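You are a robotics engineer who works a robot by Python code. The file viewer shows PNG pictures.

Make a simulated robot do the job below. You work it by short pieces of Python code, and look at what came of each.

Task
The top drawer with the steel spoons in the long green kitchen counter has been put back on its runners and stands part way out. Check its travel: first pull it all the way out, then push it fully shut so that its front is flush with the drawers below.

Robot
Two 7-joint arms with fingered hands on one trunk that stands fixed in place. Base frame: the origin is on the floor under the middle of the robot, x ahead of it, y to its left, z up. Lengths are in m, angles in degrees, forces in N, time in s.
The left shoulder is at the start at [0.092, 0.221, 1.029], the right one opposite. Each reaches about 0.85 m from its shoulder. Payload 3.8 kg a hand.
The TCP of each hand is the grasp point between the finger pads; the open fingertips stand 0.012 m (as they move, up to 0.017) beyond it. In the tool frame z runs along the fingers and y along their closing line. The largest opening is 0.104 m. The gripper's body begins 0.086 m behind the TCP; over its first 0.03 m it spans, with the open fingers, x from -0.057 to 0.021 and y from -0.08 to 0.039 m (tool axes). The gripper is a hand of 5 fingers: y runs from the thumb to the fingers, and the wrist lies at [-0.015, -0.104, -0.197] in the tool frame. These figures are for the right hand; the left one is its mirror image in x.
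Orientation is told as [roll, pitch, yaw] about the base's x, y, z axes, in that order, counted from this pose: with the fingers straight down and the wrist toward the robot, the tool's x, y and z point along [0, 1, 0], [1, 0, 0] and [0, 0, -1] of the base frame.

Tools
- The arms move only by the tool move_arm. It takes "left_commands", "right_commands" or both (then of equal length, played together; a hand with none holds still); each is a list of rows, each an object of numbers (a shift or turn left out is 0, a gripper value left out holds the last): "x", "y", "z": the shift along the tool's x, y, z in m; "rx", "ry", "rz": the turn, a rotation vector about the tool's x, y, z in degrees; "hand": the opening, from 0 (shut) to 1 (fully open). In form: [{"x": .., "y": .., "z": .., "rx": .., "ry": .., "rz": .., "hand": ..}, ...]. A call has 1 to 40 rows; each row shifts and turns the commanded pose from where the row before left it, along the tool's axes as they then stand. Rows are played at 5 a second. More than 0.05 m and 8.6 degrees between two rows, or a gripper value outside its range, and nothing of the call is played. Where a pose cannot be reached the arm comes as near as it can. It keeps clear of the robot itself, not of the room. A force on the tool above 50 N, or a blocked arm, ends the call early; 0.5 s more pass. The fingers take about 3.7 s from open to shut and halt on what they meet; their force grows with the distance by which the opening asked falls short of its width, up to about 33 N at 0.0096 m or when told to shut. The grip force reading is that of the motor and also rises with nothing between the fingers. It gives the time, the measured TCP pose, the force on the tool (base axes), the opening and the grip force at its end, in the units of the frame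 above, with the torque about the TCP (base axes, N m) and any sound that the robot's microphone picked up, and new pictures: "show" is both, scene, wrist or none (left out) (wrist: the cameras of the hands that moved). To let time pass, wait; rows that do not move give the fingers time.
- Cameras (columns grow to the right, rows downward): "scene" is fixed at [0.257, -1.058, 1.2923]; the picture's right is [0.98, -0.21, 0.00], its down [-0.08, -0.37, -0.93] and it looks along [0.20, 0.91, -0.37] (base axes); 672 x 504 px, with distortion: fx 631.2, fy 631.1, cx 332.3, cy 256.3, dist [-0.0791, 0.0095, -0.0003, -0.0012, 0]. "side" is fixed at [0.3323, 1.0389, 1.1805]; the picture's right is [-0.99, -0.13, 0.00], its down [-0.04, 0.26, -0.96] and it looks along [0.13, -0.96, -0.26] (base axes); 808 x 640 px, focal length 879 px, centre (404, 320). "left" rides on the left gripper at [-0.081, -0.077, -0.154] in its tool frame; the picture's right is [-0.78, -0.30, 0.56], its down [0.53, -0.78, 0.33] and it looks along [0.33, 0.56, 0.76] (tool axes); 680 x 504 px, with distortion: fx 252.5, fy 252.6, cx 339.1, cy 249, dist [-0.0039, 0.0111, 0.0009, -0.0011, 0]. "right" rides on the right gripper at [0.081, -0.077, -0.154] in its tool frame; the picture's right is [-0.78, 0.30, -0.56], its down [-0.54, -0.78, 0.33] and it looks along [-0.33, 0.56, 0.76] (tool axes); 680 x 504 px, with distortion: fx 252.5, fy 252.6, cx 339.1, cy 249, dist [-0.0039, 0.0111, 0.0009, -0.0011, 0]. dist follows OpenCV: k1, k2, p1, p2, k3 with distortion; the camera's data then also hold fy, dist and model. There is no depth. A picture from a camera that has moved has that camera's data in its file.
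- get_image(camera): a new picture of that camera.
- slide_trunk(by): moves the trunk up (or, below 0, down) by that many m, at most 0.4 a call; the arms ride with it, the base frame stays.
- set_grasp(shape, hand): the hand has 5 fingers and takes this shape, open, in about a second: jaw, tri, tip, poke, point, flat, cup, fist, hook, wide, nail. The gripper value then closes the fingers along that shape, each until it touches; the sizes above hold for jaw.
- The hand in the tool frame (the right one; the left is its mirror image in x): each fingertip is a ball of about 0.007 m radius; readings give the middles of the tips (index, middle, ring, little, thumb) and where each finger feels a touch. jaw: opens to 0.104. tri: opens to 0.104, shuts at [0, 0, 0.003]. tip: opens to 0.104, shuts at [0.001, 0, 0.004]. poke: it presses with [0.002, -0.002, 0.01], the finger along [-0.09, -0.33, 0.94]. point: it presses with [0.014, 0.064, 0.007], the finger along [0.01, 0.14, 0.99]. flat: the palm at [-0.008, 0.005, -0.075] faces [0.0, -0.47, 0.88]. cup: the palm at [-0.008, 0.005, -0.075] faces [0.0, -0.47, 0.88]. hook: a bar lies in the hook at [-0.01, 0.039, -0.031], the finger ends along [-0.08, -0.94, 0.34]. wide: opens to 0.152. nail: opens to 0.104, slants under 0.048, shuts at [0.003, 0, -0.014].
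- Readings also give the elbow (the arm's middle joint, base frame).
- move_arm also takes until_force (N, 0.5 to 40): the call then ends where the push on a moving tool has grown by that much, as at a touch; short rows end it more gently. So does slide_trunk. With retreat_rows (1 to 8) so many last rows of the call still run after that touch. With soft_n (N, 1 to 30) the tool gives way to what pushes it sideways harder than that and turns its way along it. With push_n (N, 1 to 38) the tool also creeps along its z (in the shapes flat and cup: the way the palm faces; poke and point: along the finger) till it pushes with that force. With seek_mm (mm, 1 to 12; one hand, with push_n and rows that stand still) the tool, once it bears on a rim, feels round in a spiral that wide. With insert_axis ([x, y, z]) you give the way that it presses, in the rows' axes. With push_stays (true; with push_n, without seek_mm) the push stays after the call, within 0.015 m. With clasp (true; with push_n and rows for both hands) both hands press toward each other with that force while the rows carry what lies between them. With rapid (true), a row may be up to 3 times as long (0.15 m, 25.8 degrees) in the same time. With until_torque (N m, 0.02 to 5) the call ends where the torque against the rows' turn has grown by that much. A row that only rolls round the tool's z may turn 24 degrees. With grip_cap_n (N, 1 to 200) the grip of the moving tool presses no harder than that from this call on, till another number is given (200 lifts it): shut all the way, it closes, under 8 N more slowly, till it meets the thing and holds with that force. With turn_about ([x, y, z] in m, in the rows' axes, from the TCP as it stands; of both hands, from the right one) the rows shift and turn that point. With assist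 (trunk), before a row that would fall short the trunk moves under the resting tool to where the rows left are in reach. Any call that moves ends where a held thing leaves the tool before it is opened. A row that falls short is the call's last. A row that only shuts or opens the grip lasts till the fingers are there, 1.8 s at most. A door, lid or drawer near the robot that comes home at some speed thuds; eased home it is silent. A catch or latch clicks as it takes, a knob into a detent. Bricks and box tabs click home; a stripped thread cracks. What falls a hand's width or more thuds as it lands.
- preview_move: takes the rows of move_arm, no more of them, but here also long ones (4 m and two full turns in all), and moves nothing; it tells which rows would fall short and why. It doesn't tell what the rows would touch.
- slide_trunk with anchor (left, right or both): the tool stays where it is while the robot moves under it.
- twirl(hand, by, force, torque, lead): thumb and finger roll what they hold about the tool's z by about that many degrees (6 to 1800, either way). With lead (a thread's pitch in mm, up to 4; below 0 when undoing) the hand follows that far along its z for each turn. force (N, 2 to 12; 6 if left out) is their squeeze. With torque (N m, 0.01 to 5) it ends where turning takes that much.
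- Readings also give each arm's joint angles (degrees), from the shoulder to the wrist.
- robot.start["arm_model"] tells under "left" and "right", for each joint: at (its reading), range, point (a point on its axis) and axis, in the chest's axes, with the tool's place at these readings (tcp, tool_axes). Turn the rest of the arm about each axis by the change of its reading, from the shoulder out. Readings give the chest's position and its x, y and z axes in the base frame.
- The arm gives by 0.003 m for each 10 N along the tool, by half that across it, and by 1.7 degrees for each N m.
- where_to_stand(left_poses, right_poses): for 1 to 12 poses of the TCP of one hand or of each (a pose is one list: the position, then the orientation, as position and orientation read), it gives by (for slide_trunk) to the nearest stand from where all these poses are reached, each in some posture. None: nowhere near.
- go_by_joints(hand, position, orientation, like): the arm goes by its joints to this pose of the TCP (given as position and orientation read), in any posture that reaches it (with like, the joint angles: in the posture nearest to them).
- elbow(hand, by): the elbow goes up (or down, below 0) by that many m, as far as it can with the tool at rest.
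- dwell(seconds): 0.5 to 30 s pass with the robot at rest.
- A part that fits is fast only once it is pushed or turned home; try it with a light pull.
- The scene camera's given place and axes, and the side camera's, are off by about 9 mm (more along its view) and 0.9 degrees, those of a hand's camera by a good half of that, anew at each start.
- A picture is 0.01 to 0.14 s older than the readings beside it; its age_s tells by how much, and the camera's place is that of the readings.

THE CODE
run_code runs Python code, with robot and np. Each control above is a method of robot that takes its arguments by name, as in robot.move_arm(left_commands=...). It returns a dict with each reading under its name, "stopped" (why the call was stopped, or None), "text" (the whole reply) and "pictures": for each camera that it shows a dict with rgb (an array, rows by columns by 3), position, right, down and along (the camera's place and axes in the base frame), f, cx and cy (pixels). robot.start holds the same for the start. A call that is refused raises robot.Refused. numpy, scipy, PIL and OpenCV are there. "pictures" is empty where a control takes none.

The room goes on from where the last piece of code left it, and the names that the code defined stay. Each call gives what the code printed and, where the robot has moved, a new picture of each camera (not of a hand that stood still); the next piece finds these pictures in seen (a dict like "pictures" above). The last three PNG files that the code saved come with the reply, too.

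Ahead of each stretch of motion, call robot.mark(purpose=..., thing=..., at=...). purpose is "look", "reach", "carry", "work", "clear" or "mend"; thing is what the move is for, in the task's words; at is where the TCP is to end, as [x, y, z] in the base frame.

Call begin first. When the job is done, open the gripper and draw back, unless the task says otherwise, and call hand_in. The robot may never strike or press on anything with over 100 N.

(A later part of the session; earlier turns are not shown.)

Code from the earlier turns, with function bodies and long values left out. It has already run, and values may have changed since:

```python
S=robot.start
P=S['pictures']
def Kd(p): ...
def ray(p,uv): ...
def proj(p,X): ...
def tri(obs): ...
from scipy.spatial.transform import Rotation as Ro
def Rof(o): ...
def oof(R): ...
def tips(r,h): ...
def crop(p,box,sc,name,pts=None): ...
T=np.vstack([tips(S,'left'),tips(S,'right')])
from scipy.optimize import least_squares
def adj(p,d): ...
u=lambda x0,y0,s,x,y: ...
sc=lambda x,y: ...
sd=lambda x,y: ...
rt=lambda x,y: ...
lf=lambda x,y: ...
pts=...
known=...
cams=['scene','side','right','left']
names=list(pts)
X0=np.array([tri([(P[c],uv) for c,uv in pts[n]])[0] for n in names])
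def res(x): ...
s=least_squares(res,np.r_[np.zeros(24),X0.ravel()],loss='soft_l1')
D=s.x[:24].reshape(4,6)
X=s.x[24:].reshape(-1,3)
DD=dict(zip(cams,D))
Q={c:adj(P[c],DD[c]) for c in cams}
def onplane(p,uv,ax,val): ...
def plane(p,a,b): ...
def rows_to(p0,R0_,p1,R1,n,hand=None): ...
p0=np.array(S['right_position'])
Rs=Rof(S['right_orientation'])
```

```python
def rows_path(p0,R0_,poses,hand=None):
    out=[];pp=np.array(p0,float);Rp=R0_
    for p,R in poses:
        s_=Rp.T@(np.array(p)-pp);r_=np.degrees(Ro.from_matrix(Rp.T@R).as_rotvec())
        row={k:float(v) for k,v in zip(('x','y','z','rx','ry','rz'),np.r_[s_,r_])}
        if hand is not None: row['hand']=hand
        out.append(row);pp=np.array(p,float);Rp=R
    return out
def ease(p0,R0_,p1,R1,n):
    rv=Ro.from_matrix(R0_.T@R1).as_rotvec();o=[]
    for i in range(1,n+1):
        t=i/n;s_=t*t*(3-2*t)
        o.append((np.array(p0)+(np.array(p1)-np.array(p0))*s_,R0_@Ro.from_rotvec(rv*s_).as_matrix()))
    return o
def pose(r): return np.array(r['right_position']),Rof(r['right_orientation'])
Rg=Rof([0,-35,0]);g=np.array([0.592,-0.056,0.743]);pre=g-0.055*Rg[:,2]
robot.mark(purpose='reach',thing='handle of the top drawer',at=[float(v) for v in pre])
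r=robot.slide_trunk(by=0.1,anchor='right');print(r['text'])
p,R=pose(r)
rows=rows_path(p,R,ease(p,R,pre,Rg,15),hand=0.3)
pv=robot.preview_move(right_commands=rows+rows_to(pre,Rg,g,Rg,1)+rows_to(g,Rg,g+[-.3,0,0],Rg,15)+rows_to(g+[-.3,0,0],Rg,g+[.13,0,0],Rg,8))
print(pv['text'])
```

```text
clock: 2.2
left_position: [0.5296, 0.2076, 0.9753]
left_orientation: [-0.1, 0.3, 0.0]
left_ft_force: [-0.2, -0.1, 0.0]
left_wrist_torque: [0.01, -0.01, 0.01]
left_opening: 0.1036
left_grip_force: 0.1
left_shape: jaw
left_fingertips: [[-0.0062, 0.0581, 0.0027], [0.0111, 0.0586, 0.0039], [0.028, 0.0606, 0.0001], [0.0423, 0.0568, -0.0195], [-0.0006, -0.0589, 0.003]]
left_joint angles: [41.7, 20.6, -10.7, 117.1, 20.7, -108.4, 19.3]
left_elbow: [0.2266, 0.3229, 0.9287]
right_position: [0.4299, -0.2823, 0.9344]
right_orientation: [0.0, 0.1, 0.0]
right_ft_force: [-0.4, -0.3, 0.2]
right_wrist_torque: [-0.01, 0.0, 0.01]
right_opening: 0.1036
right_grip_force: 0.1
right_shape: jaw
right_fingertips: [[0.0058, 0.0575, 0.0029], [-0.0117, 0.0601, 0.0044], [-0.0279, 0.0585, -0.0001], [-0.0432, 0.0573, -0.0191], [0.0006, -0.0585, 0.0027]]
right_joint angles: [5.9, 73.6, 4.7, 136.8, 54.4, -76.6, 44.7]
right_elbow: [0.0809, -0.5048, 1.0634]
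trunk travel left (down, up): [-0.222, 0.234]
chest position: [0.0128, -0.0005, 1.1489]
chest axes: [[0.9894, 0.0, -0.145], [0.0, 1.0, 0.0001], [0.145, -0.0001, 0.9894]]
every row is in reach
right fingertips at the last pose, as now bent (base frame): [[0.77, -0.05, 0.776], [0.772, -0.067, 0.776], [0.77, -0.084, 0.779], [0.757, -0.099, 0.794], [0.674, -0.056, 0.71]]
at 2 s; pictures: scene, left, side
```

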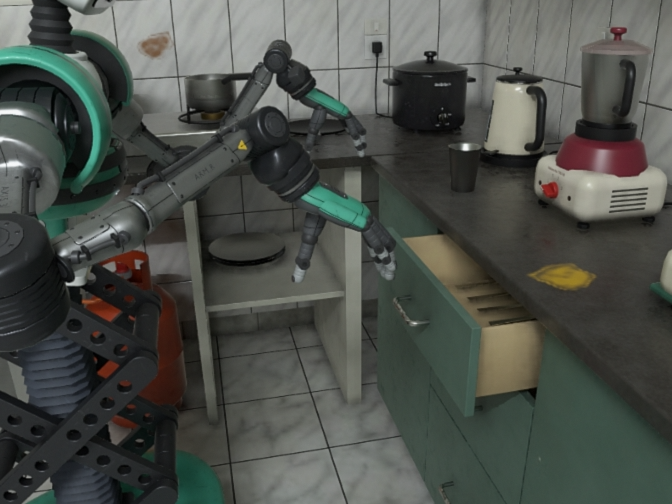

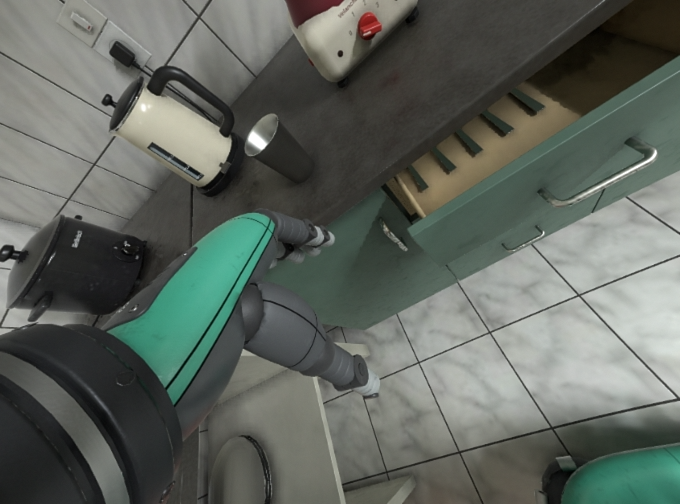

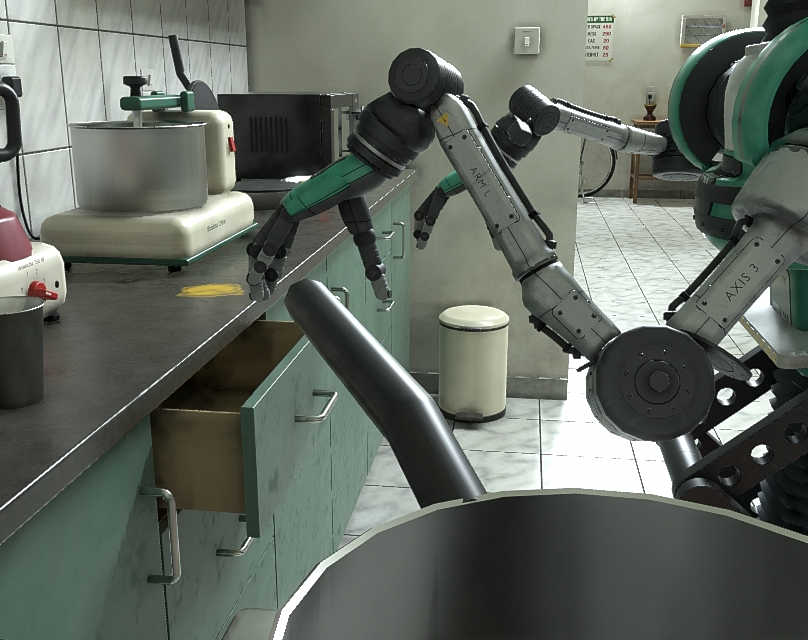

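```python
r1=r; P1=dict(seen)
def brief(r):
    print({k:r[k] for k in r if k in('stopped','clock') or (k.startswith('right') )or 'sound' in k or 'chest pos' in k})
robot.mark(purpose='reach',thing='handle of the top drawer',at=[float(v) for v in pre])
r=robot.move_arm(right_commands=rows,show='both');print(r['text'])
r2=r;P2={c:robot.get_image(camera=c)['pictures'][c] for c in cams}
H=X[:4]
crop(adj(P2['scene'],DD['scene']),(320,220,460,350),7,'a.png',np.vstack([tips(r,'right'),H]))
crop(adj(P2['right'],DD['right']),(180,140,460,380),4,'b.png',np.vstack([tips(r,'right'),H]))
crop(adj(P2['left'],DD['left']),(500,100,680,260),5,'c.png',np.vstack([tips(r,'right'),H]))
```

```text
clock: 5.4
left_position: [0.5291, 0.2078, 0.9773]
left_orientation: [-0.1, 0.2, 0.0]
left_ft_force: [0.1, 0.1, -0.3]
left_wrist_torque: [0.02, -0.01, -0.04]
left_opening: 0.1036
left_grip_force: 0.1
left_shape: jaw
left_fingertips: [[-0.0062, 0.0581, 0.0027], [0.0111, 0.0586, 0.0039], [0.028, 0.0606, 0.0001], [0.0423, 0.0568, -0.0195], [-0.0006, -0.0589, 0.003]]
left_joint angles: [41.9, 20.6, -10.7, 117.1, 20.7, -108.6, 19.4]
left_elbow: [0.2302, 0.3171, 0.9293]
right_position: [0.5606, -0.0567, 0.7896]
right_orientation: [0.1, -34.9, -0.1]
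right_ft_force: [-0.2, -0.5, 0.4]
right_wrist_torque: [-0.01, -0.01, 0.01]
right_opening: 0.0298
right_grip_force: 0.1
right_shape: jaw
right_fingertips: [[0.0059, 0.0224, 0.0036], [-0.0109, 0.0221, 0.0042], [-0.027, 0.0221, 0.0012], [-0.0428, 0.0247, -0.0124], [-0.0003, -0.0235, 0.0031]]
right_joint angles: [23.9, 23.7, -49.2, 104.7, -35.8, -55.8, 68.9]
right_elbow: [0.144, -0.318, 0.8771]
right joints allow a turn about the tool's z of: [70.0, -90.0]
trunk travel left (down, up): [-0.222, 0.234]
chest position: [0.0129, -0.0003, 1.1484]
chest axes: [[0.9894, 0.0, -0.1454], [0.0, 1.0, -0.0001], [0.1454, 0.0001, 0.9894]]
at 5 s; pictures: scene, right, side, a.png, b.png, c.png
```

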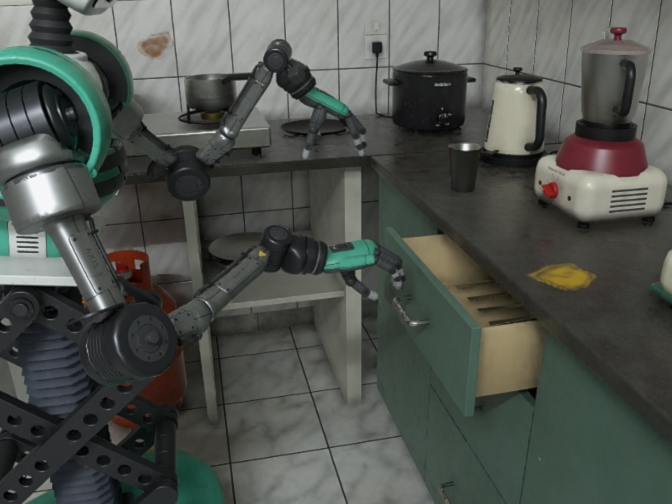

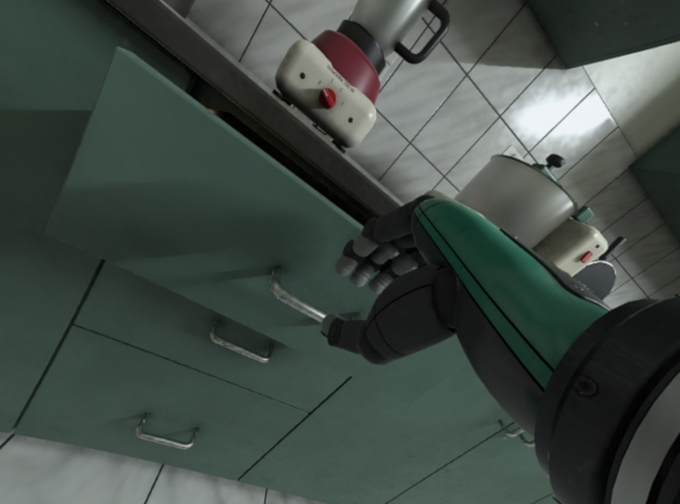

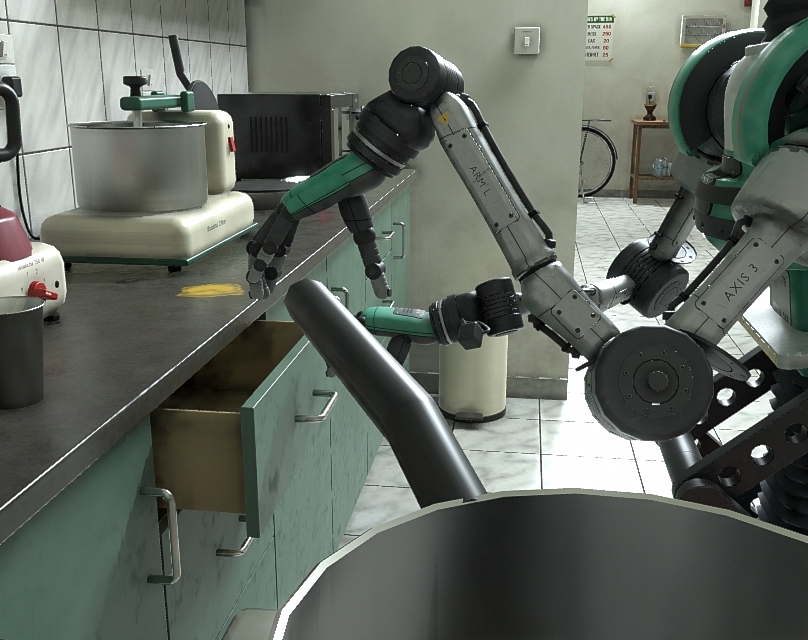

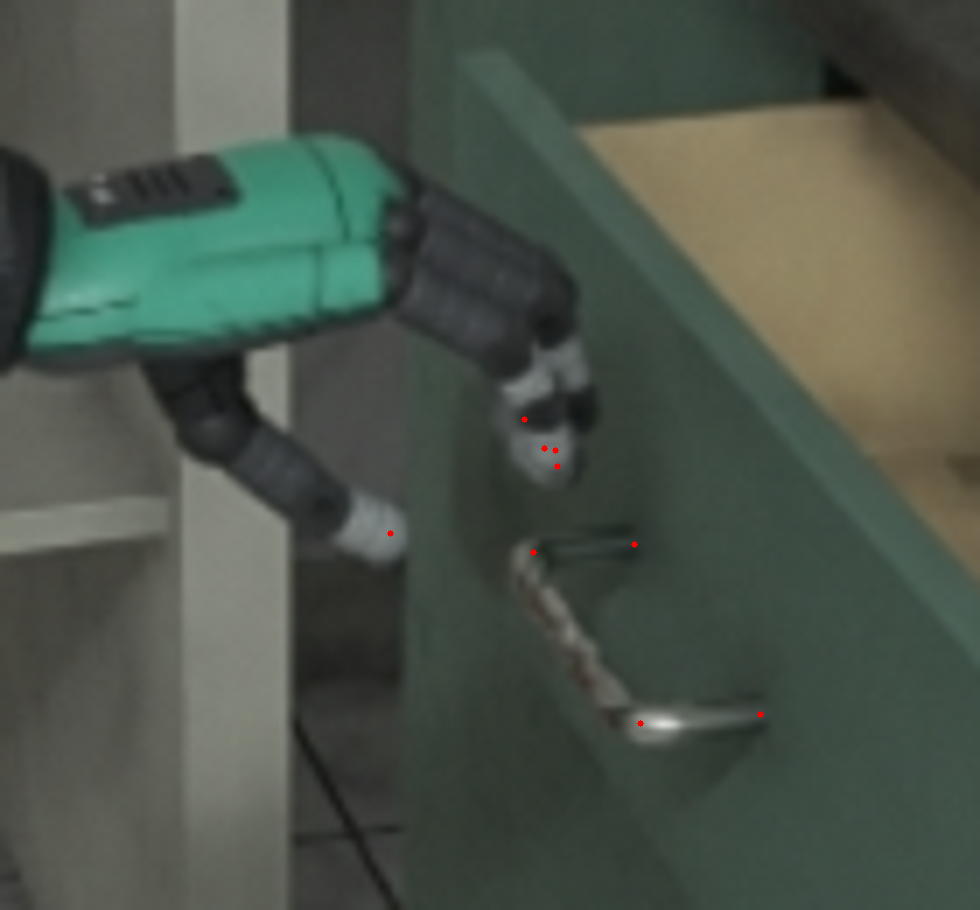

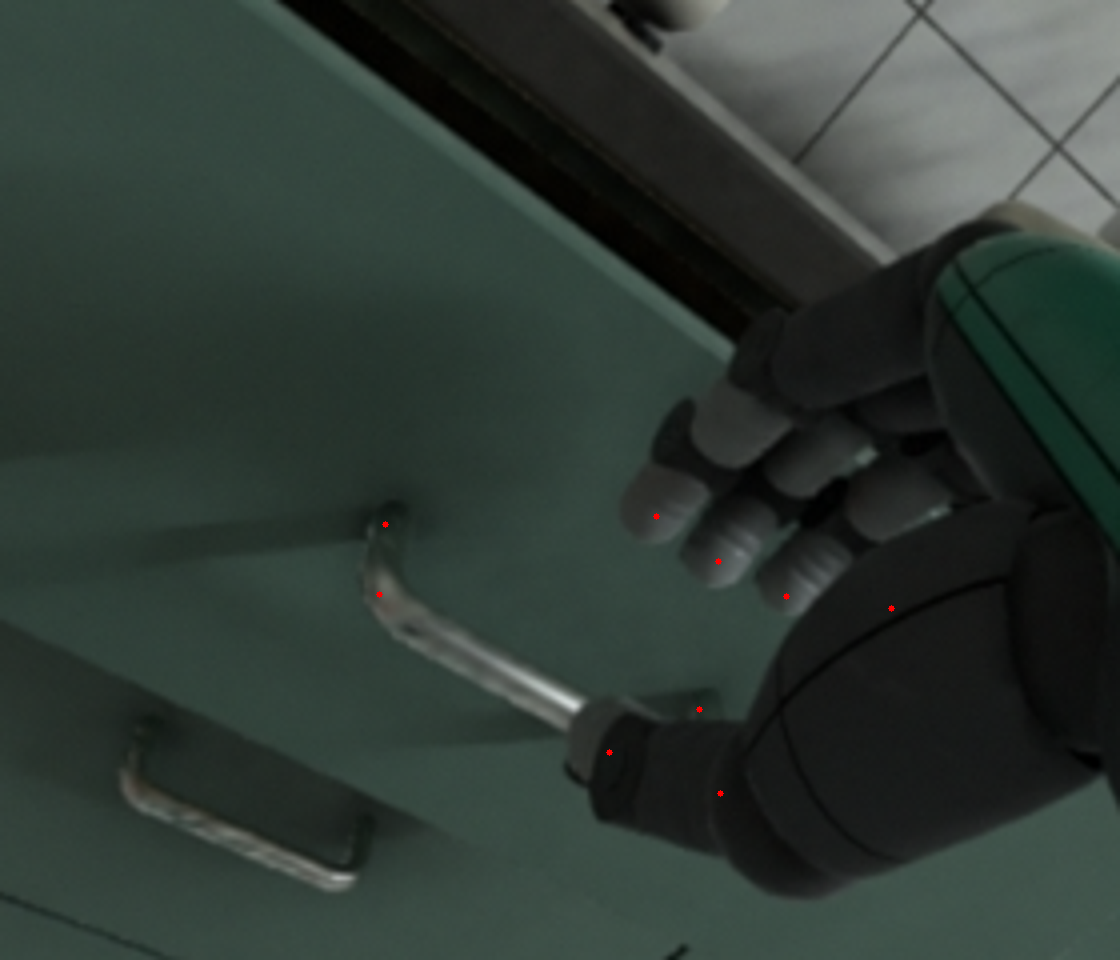

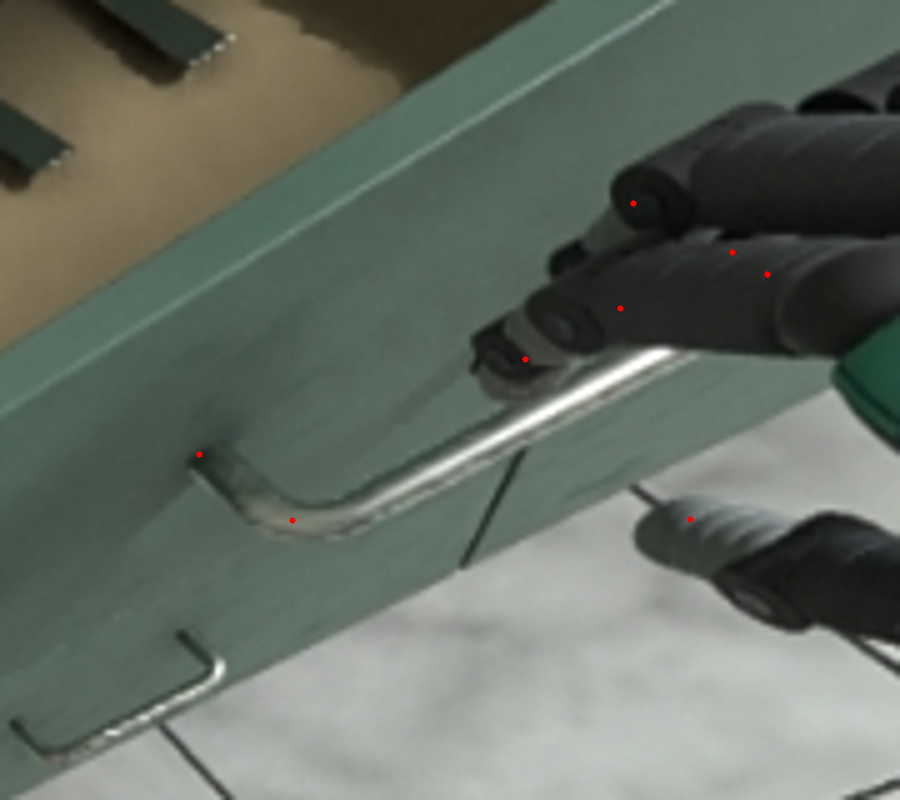

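```python
Q2={c:adj(P2[c],DD[c]) for c in cams}
A=[];b=[]
for c,uv,w in (('right',u(180,140,4,500,672),2),('left',u(500,100,5,500,437),1),('scene',u(320,220,7,565,635),1),('side',u(140,340,4,757,265),1)):
    o,v=ray(Q2[c],uv);n=np.array([v[2],-v[0]]);n/=np.linalg.norm(n);A.append(n*w);b.append(n@o[[0,2]]*w)
bx,bz=np.linalg.lstsq(np.array(A),np.array(b),rcond=None)[0];print(bx,bz,np.array(A)@[bx,bz]-b)
g=np.array([bx,-0.056,bz])+0.003*Rg[:,2]
print(g)
if abs(bx-.591)<.004 and abs(bz-.743)<.004:
    robot.mark(purpose='reach',thing='handle of the top drawer',at=[float(v) for v in g])
    p,R=pose(r)
    r=robot.move_arm(right_commands=rows_path(p,R,ease(p,R,g,Rg,6),hand=0.23),until_force=8,show='both');brief(r)
    if not r['stopped']:
        r=robot.move_arm(right_commands=[{'hand':0},{'hand':0},{'hand':0}],show='both');print(r['text'])
    P3={c:robot.get_image(camera=c)['pictures'][c] for c in cams}
    crop(P3['scene'],(340,240,480,370),7,'a.png');crop(P3['right'],(220,170,460,380),4,'b.png');crop(P3['left'],(500,100,680,260),5,'c.png')
```

```text
0.5869490834081379 0.7469129668596425 [-5.45522162e-05 -2.59893791e-04 -6.63691818e-04  1.01698536e-03]
[ 0.58866981 -0.056       0.74445551]
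at 5 s; pictures: none, as the robot has not moved
```

```python
g=np.array([0.589,-0.056,0.7448])+0.003*Rg[:,2]
robot.mark(purpose='reach',thing='handle of the top drawer',at=[float(v) for v in g])
p,R=pose(r)
r=robot.move_arm(right_commands=rows_path(p,R,ease(p,R,g,Rg,5),hand=0.23),until_force=8,show='both');brief(r)
if not r['stopped']:
    r=robot.move_arm(right_commands=[{'hand':0},{'hand':0}],show='both');print(r['text'])
P3={c:robot.get_image(camera=c)['pictures'][c] for c in cams}
crop(P3['scene'],(340,240,480,370),7,'a.png');crop(P3['right'],(220,170,460,380),4,'b.png');crop(P3['side'],(270,340,400,450),8,'c.png')
```

```text
{'stopped': None, 'clock': 8.1, 'right_position': [0.5907, -0.0545, 0.7431], 'right_orientation': [0.2, -34.9, -0.1], 'right_ft_force': [-0.6, -0.6, 0.7], 'right_wrist_torque': [0.02, 0.0, 0.01], 'right_opening': 0.0253, 'right_grip_force': 0.0, 'right_shape': 'jaw', 'right_fingertips': [[0.0066, 0.0184, 0.005], [-0.0106, 0.0193, 0.004], [-0.0266, 0.0188, -0.0006], [-0.0432, 0.0208, -0.0116], [-0.0004, -0.0195, 0.003]], 'right_joint angles': [26.5, 19.7, -50.0, 90.9, -40.8, -48.4, 75.8], 'right_elbow': [0.1565, -0.2984, 0.8823], "right joints allow a turn about the tool's z of": [70.0, -100.0], 'chest position': [0.0126, -0.0004, 1.1492]}
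clock: 10.0
left_position: [0.5306, 0.2059, 0.976]
left_orientation: [-0.1, 0.2, 0.0]
left_ft_force: [0.4, 0.2, 0.8]
left_mean force: [0.13, 0.19, -0.06]
left_wrist_torque: [0.03, -0.02, -0.02]
left_opening: 0.1036
left_grip_force: 0.0
left_shape: jaw
left_fingertips: [[-0.0062, 0.0581, 0.0027], [0.0111, 0.0586, 0.0039], [0.028, 0.0606, 0.0001], [0.0423, 0.0568, -0.0195], [-0.0006, -0.0589, 0.003]]
left_joint angles: [41.9, 20.6, -10.7, 117.1, 20.7, -108.5, 19.3]
left_elbow: [0.2302, 0.3171, 0.9293]
right_position: [0.5925, -0.055, 0.7392]
right_orientation: [-0.6, -35.2, 0.6]
right_ft_force: [0.2, -0.2, -4.6]
right_mean force: [1.1, -0.31, -0.54]
right_wrist_torque: [-0.19, -0.04, 0.11]
right_opening: 0.0028
right_grip_force: 32.8
right_shape: jaw
right_fingertips: [[0.0068, 0.0056, 0.0034], [-0.0108, 0.0058, 0.0034], [-0.0282, 0.0102, -0.0004], [-0.0427, 0.0068, -0.0123], [-0.0006, -0.0072, 0.0012]]
right_touch: [[0.0071, 0.0042, -0.0017], [-0.0112, 0.003, -0.0015], [-0.0277, 0.0049, -0.0028], [-0.0435, 0.005, -0.0068], [0.0011, -0.0035, -0.0028]]
right_joint angles: [26.5, 19.5, -50.2, 90.1, -41.6, -48.1, 76.1]
right_elbow: [0.1587, -0.2992, 0.8829]
right joints allow a turn about the tool's z of: [70.0, -100.0]
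trunk travel left (down, up): [-0.222, 0.234]
chest position: [0.0137, -0.0006, 1.1482]
chest axes: [[0.9893, -0.0001, -0.146], [0.0001, 1.0, 0.0002], [0.146, -0.0002, 0.9893]]
at 10 s; pictures: scene, right, side, a.png, b.png, c.png
```

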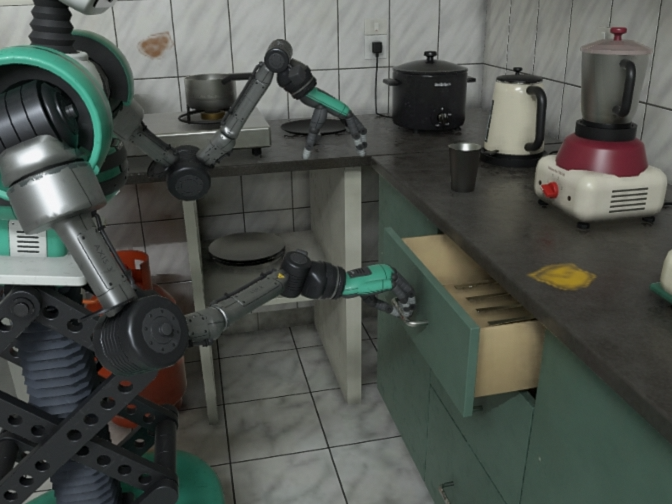

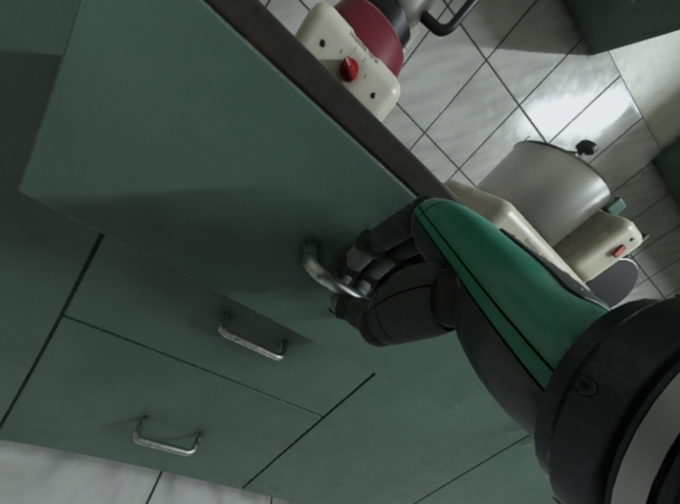

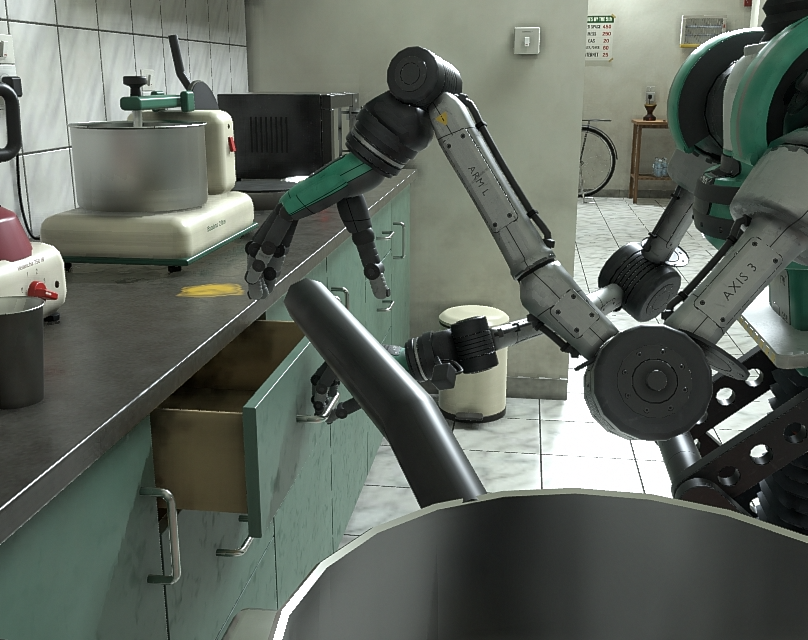

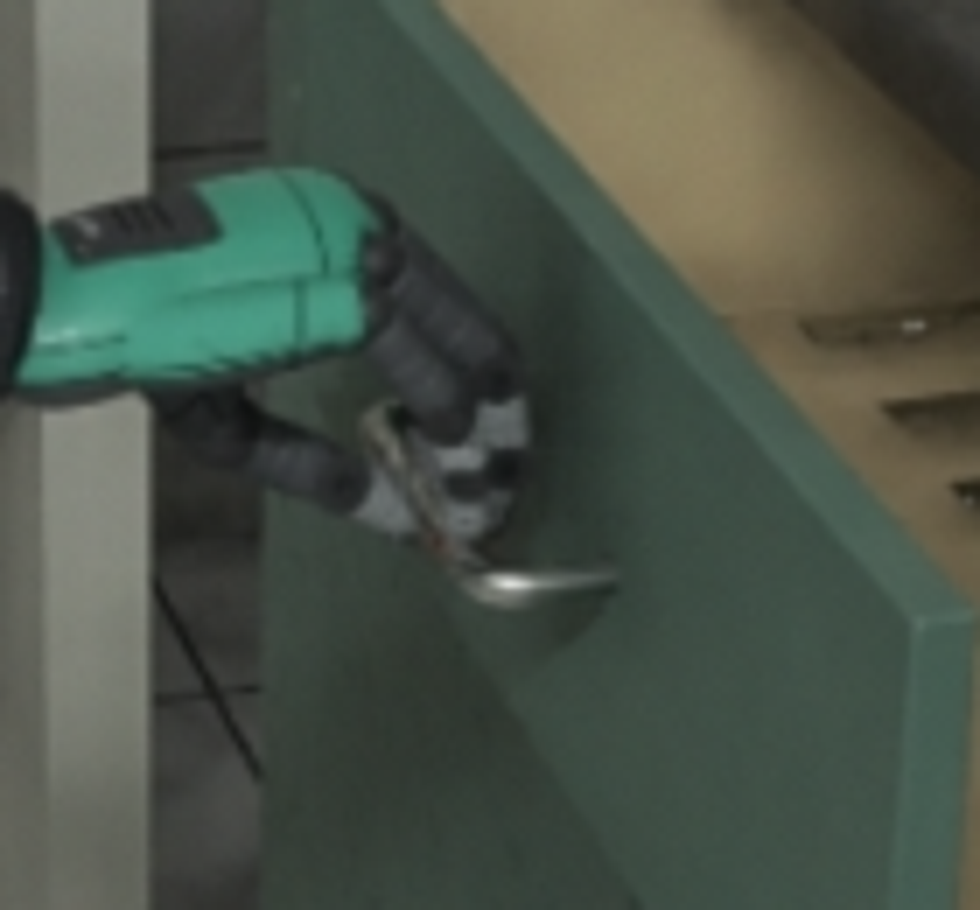

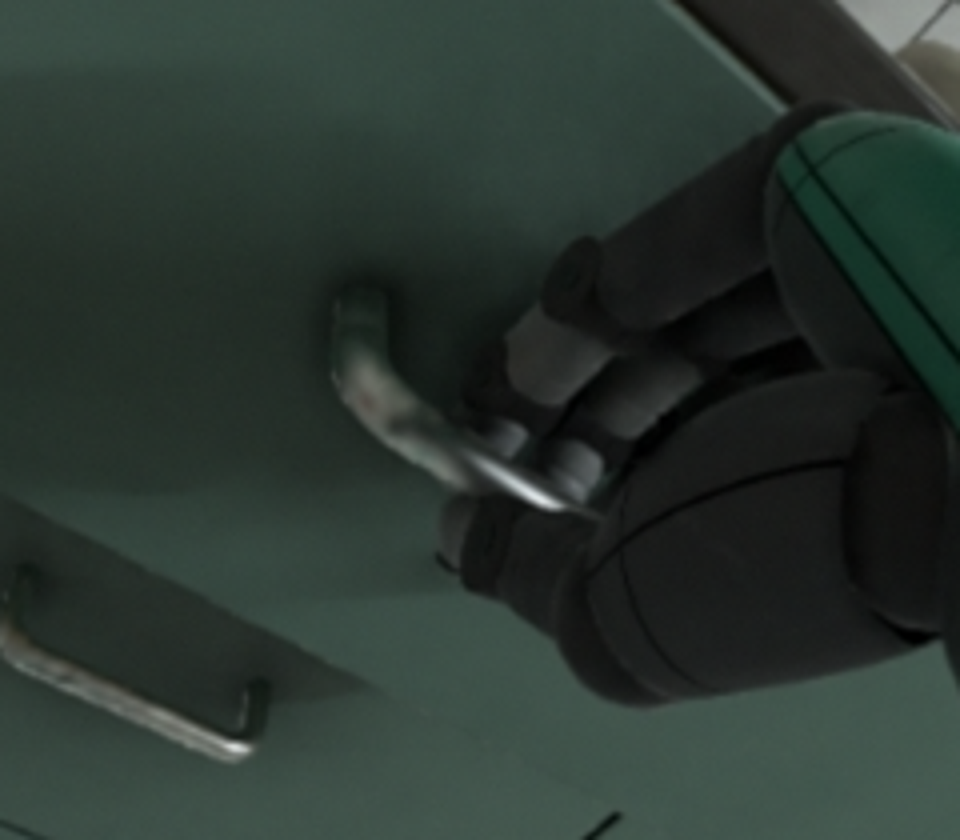

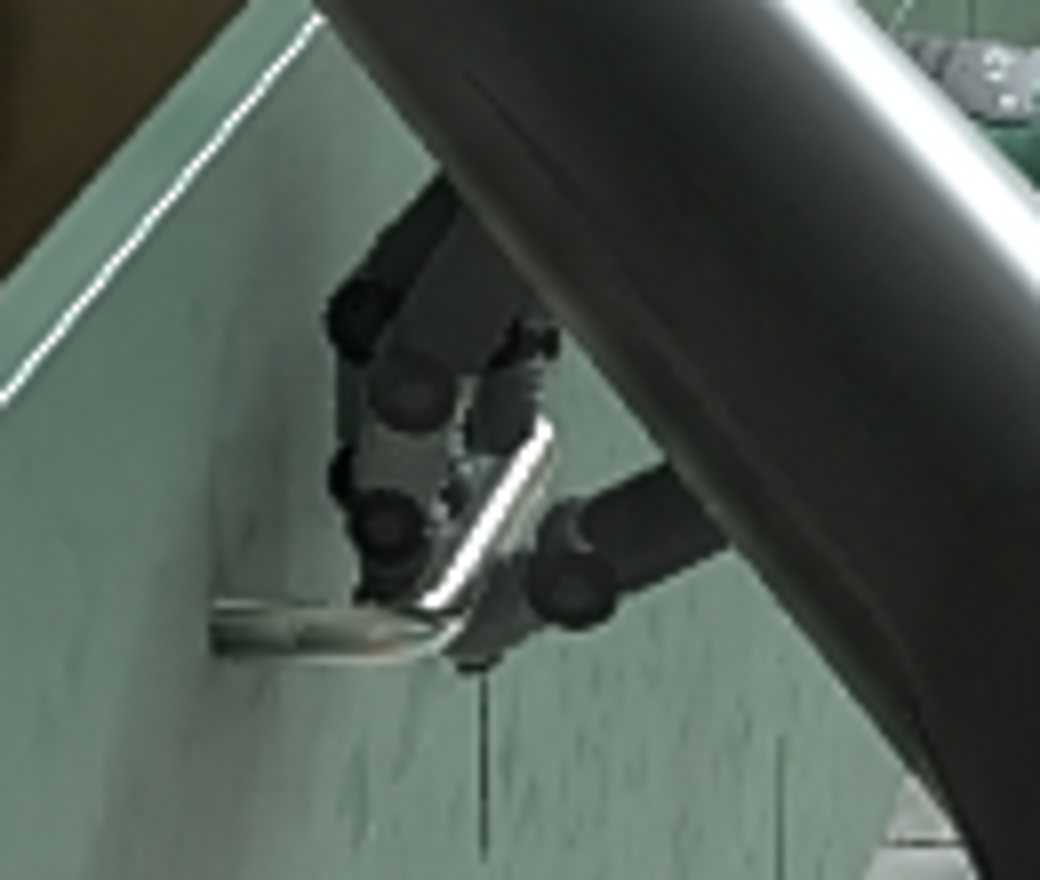

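```python
Rc=Rof([-0.1,-35.15,0.1])
def line(d,n,**k):
    s_=Rc.T@np.array(d,float)/n
    return [dict(x=float(s_[0]),y=float(s_[1]),z=float(s_[2]),**k) for _ in range(n)]
rg=r
rows=line([-0.28,0,0],28)
pv=robot.preview_move(right_commands=rows);print(pv['text'])
robot.mark(purpose='work',thing='top drawer with the steel spoons: pull it all the way out',at=[0.33,-0.055,0.74])
r=robot.move_arm(right_commands=rows,until_force=20,show='both');print(r['text'])
```

```text
every row is in reach
right fingertips at the last pose, as now bent (base frame): [[0.316, -0.048, 0.744], [0.316, -0.066, 0.744], [0.317, -0.083, 0.75], [0.308, -0.098, 0.757], [0.305, -0.055, 0.738]]
clock: 21.7
left_position: [0.5323, 0.2086, 0.9752]
left_orientation: [-0.1, 0.3, 0.0]
left_ft_force: [-1.2, 0.3, -0.2]
left_wrist_torque: [-0.01, 0.0, 0.03]
left_opening: 0.1036
left_grip_force: 0.0
left_shape: jaw
left_fingertips: [[-0.0062, 0.0581, 0.0027], [0.0111, 0.0586, 0.0039], [0.028, 0.0606, 0.0001], [0.0423, 0.0568, -0.0195], [-0.0006, -0.0589, 0.003]]
left_joint angles: [41.9, 20.6, -10.6, 117.1, 20.7, -108.6, 19.3]
left_elbow: [0.2302, 0.3171, 0.9293]
right_position: [0.3135, -0.0561, 0.7392]
right_orientation: [-1.0, -35.2, 1.1]
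right_ft_force: [9.6, 3.0, -10.3]
right_wrist_torque: [-0.19, 0.01, 0.12]
right_opening: 0.0017
right_grip_force: 32.7
right_shape: jaw
right_fingertips: [[0.005, 0.0053, 0.0032], [-0.0127, 0.0059, 0.0034], [-0.0275, 0.0086, 0.0], [-0.0419, 0.0068, -0.0122], [0.0013, -0.0064, 0.0021]]
right_touch: [[0.0051, 0.005, -0.002], [-0.0117, 0.0032, -0.0006], [-0.0266, 0.0048, -0.0016], [-0.0445, 0.0046, -0.0076], [0.0013, -0.0042, -0.0034]]
right_joint angles: [-8.0, 36.3, -62.9, 124.3, -72.5, -67.6, 87.3]
right_elbow: [-0.0061, -0.3739, 0.8963]
right joints allow a turn about the tool's z of: [30.0, -310.0]
trunk travel left (down, up): [-0.222, 0.234]
chest position: [0.0149, -0.0, 1.1478]
chest axes: [[0.9891, 0.0, -0.1474], [-0.0001, 1.0, -0.0004], [0.1474, 0.0004, 0.9891]]
at 22 s; pictures: scene, right, side
```

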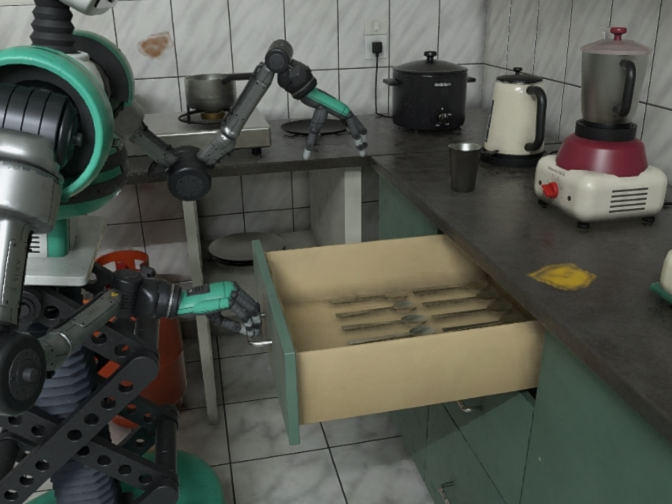

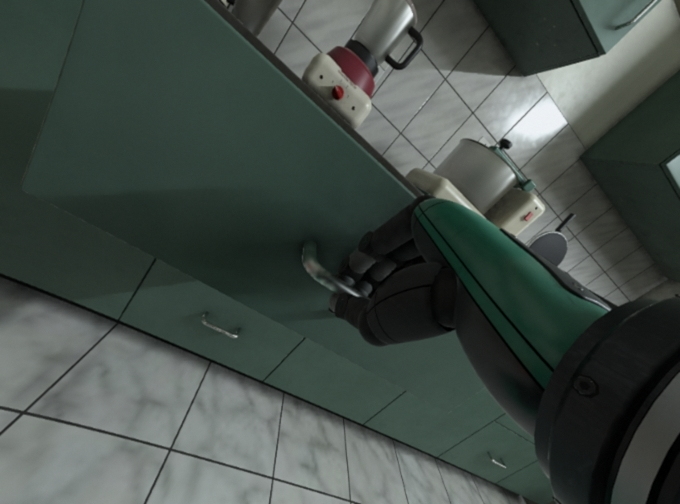

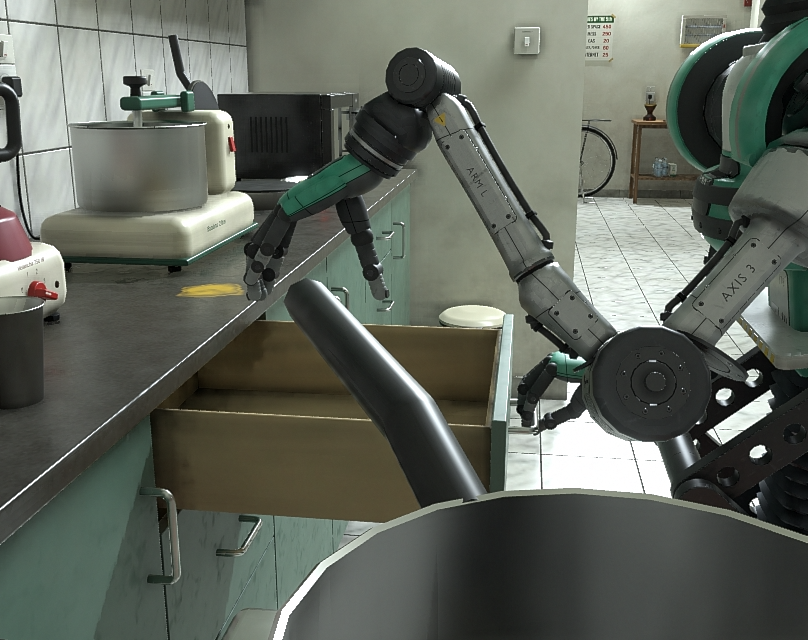

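```python
P4={c:robot.get_image(camera=c)['pictures'][c] for c in cams}
Q4={c:adj(P4[c],DD[c]) for c in cams}
print('back corner',onplane(Q4['side'],(197,388),1,-0.268),'front',onplane(Q4['side'],(513,315),1,-0.291),onplane(Q4['scene'],(285,354),1,-0.291))
crop(P4['side'],(130,300,330,540),4,'a.png');crop(P4['scene'],(0,200,300,460),4,'b.png');crop(P4['left'],(0,0,680,504),1,'c.png')
p,R=pose(r)
for dp in (0,8,15):
    R1=Ro.from_euler('y',dp,degrees=True).as_matrix()@Rc
    print(dp,robot.preview_move(right_commands=rows_to(p,Rc,p+[-.06,0,0],R1,12))['text'])
```

```text
back corner [ 0.85762067 -0.268       0.68402526] front [ 0.34598384 -0.291       0.82136964] [ 0.34508349 -0.291       0.81912221]
0 right hand would fall short: row 5, 6, 7, 8, 9, 10, 11, 12 (row 5: the arm would meet the robot's body; short by 0.006 m and 0.0 degrees; no clear posture reaches the last pose from here; it does with the tool turned by [0.0, 15.0, 0.0] degrees about the base axes; with assist the robot looks for a place from which the rows are in reach)
right fingertips at the last pose, as now bent (base frame): [[0.256, -0.05, 0.744], [0.256, -0.067, 0.744], [0.257, -0.082, 0.749], [0.248, -0.097, 0.757], [0.245, -0.054, 0.738]]
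8 every row is in reach
right fingertips at the last pose, as now bent (base frame): [[0.256, -0.05, 0.743], [0.256, -0.067, 0.743], [0.258, -0.082, 0.747], [0.25, -0.097, 0.757], [0.244, -0.054, 0.738]]
15 every row is in reach
right fingertips at the last pose, as now bent (base frame): [[0.256, -0.05, 0.742], [0.256, -0.067, 0.742], [0.258, -0.082, 0.746], [0.252, -0.097, 0.757], [0.244, -0.054, 0.739]]
at 22 s; pictures: scene, side, a.png, b.png, c.png
```

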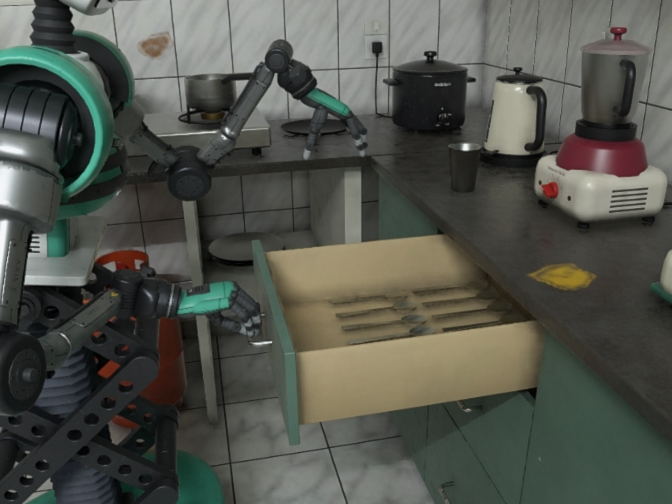

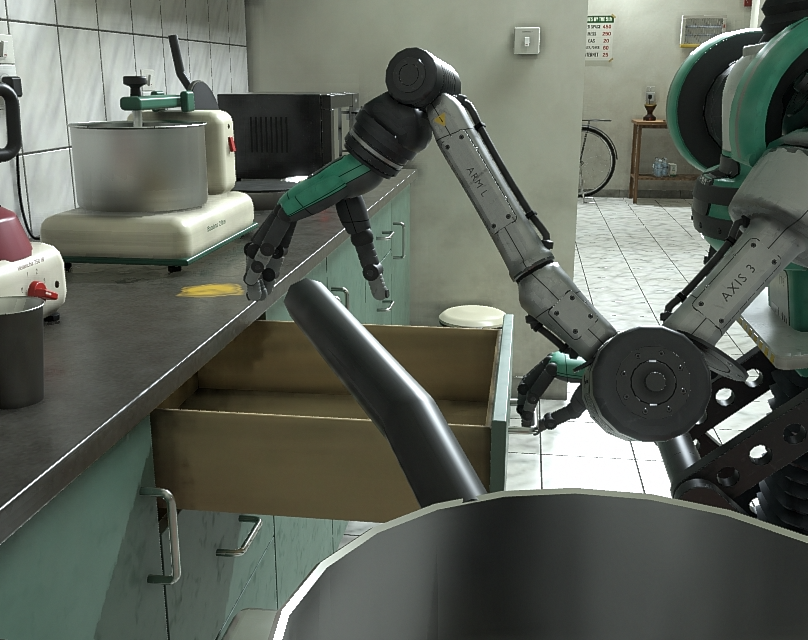

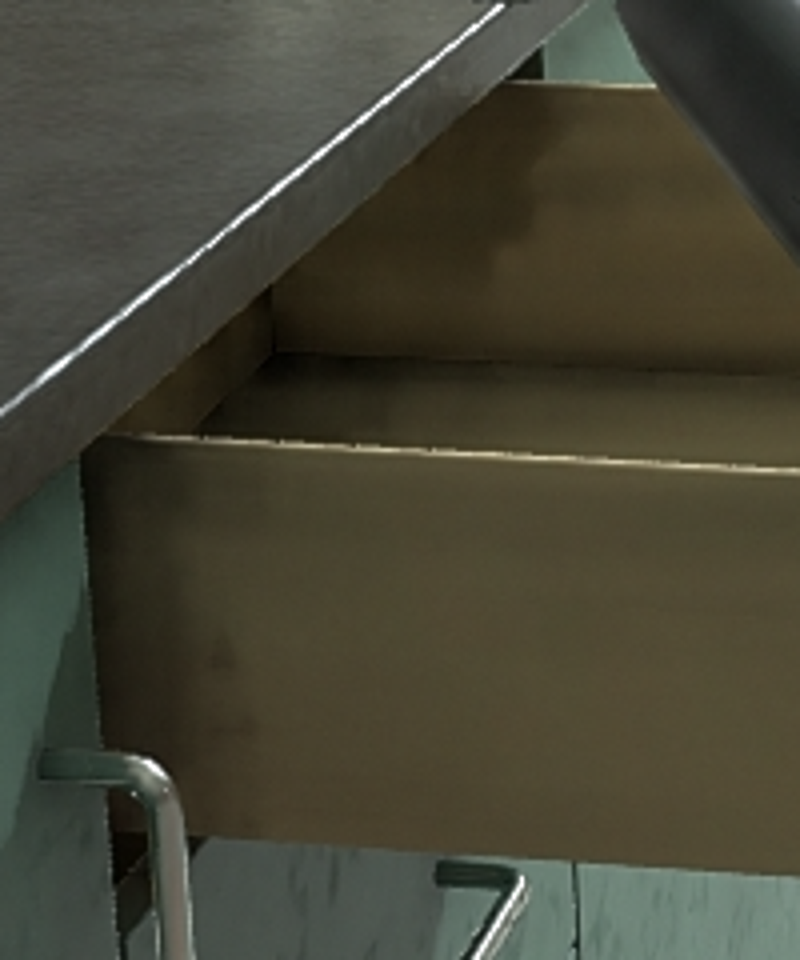

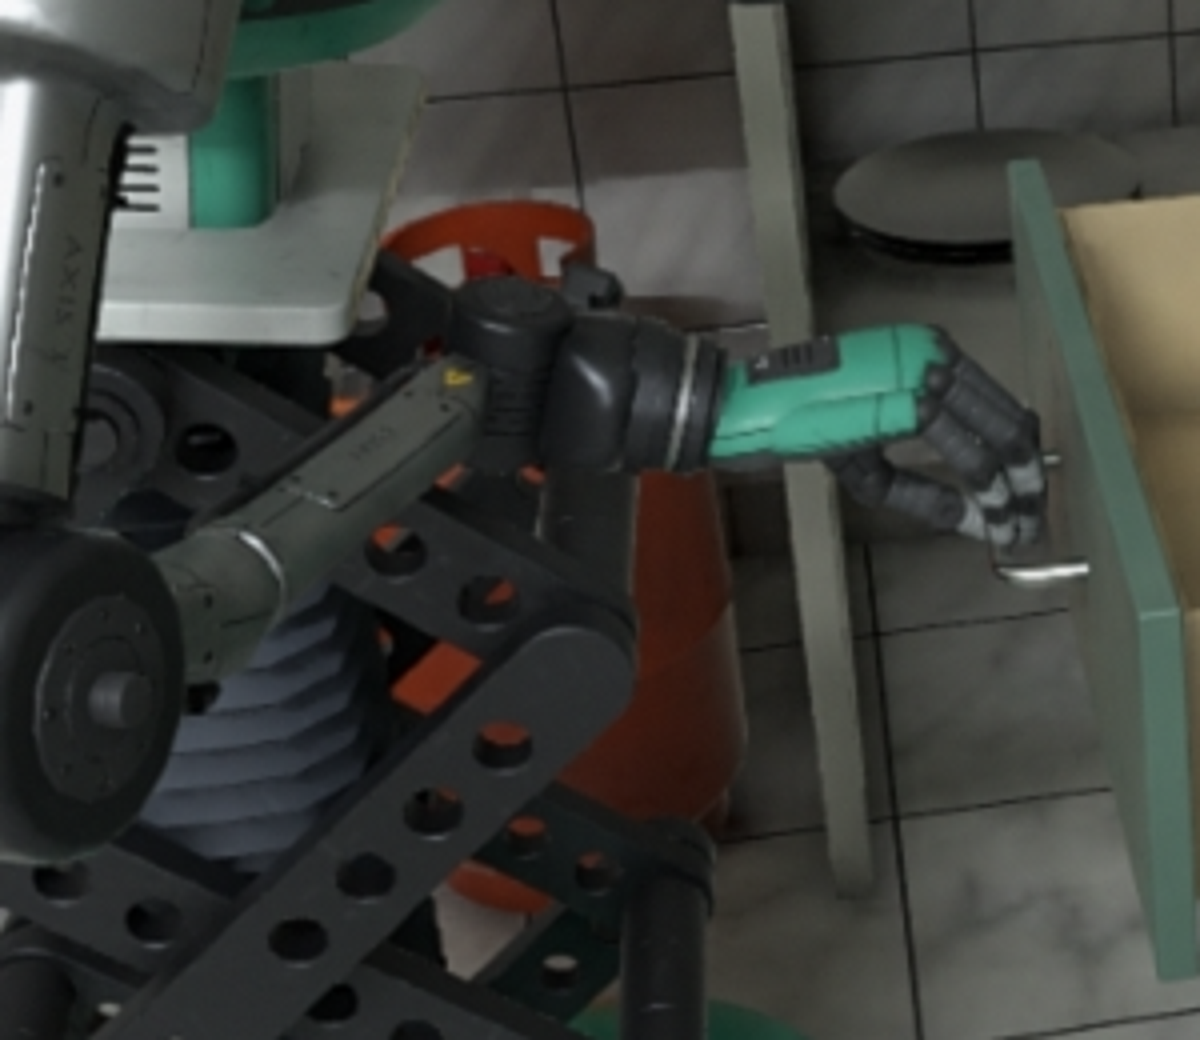

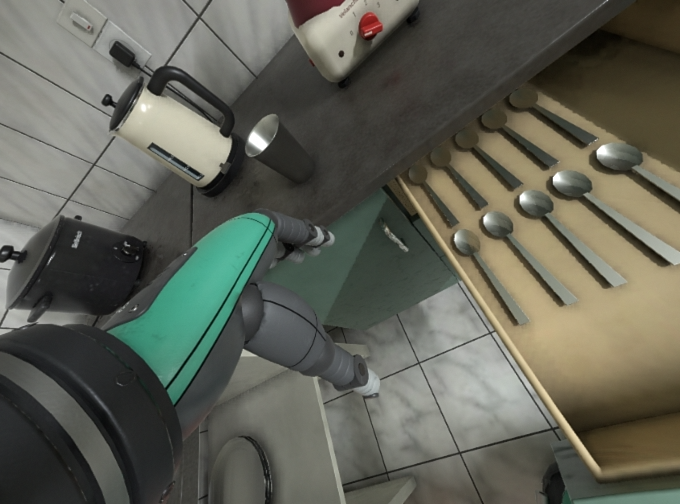

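```python
r4=r
R1=Ro.from_euler('y',12,degrees=True).as_matrix()@Rc
rows=rows_to(p,Rc,p+[-.06,0,-0.001],R1,15)
robot.mark(purpose='work',thing='top drawer with the steel spoons: pull it all the way out',at=[0.27,-0.056,0.739])
r=robot.move_arm(right_commands=rows,until_force=15,turn_about=[0,0,-0.007],show='both');print(r['text'])
```

```text
clock: 23.0
left_position: [0.5302, 0.2076, 0.9761]
left_orientation: [-0.1, 0.3, 0.0]
left_ft_force: [-0.1, 0.0, -1.1]
left_wrist_torque: [-0.04, 0.02, -0.02]
left_opening: 0.1036
left_grip_force: 0.0
left_shape: jaw
left_fingertips: [[-0.0062, 0.0581, 0.0027], [0.0111, 0.0586, 0.0039], [0.028, 0.0606, 0.0001], [0.0423, 0.0568, -0.0195], [-0.0006, -0.0589, 0.003]]
left_joint angles: [41.9, 20.6, -10.7, 117.1, 20.7, -108.5, 19.3]
left_elbow: [0.2302, 0.3171, 0.9293]
right_position: [0.3121, -0.0577, 0.7361]
right_orientation: [-1.6, -34.3, 1.4]
right_ft_force: [6.4, 3.1, -3.2]
right_wrist_torque: [-0.38, -0.01, 0.15]
right_opening: 0.0015
right_grip_force: 33.1
right_shape: jaw
right_fingertips: [[0.0063, 0.007, 0.0024], [-0.0127, 0.0059, 0.0034], [-0.0275, 0.0106, -0.0006], [-0.0406, 0.007, -0.0121], [0.0021, -0.0051, 0.0005]]
right_touch: [[0.0055, 0.0055, -0.0035], [-0.0129, 0.0051, -0.0018], [-0.0276, 0.0061, -0.0029], [-0.0426, 0.0058, -0.009], [0.0023, -0.0025, -0.0042]]
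right_joint angles: [-8.3, 36.0, -62.4, 124.4, -71.4, -67.5, 86.2]
right_elbow: [-0.0067, -0.3739, 0.8975]
right joints allow a turn about the tool's z of: [30.0, -320.0]
trunk travel left (down, up): [-0.221, 0.235]
chest position: [0.0143, -0.0005, 1.1479]
chest axes: [[0.9891, -0.0002, -0.147], [0.0001, 1.0, -0.0003], [0.147, 0.0003, 0.9891]]
stopped in row 4 (right hand): the force on the tool changed by as much as was asked; the commanded pose now lies on the row's line, as far along as the tool got
at 23 s; pictures: scene, side
```

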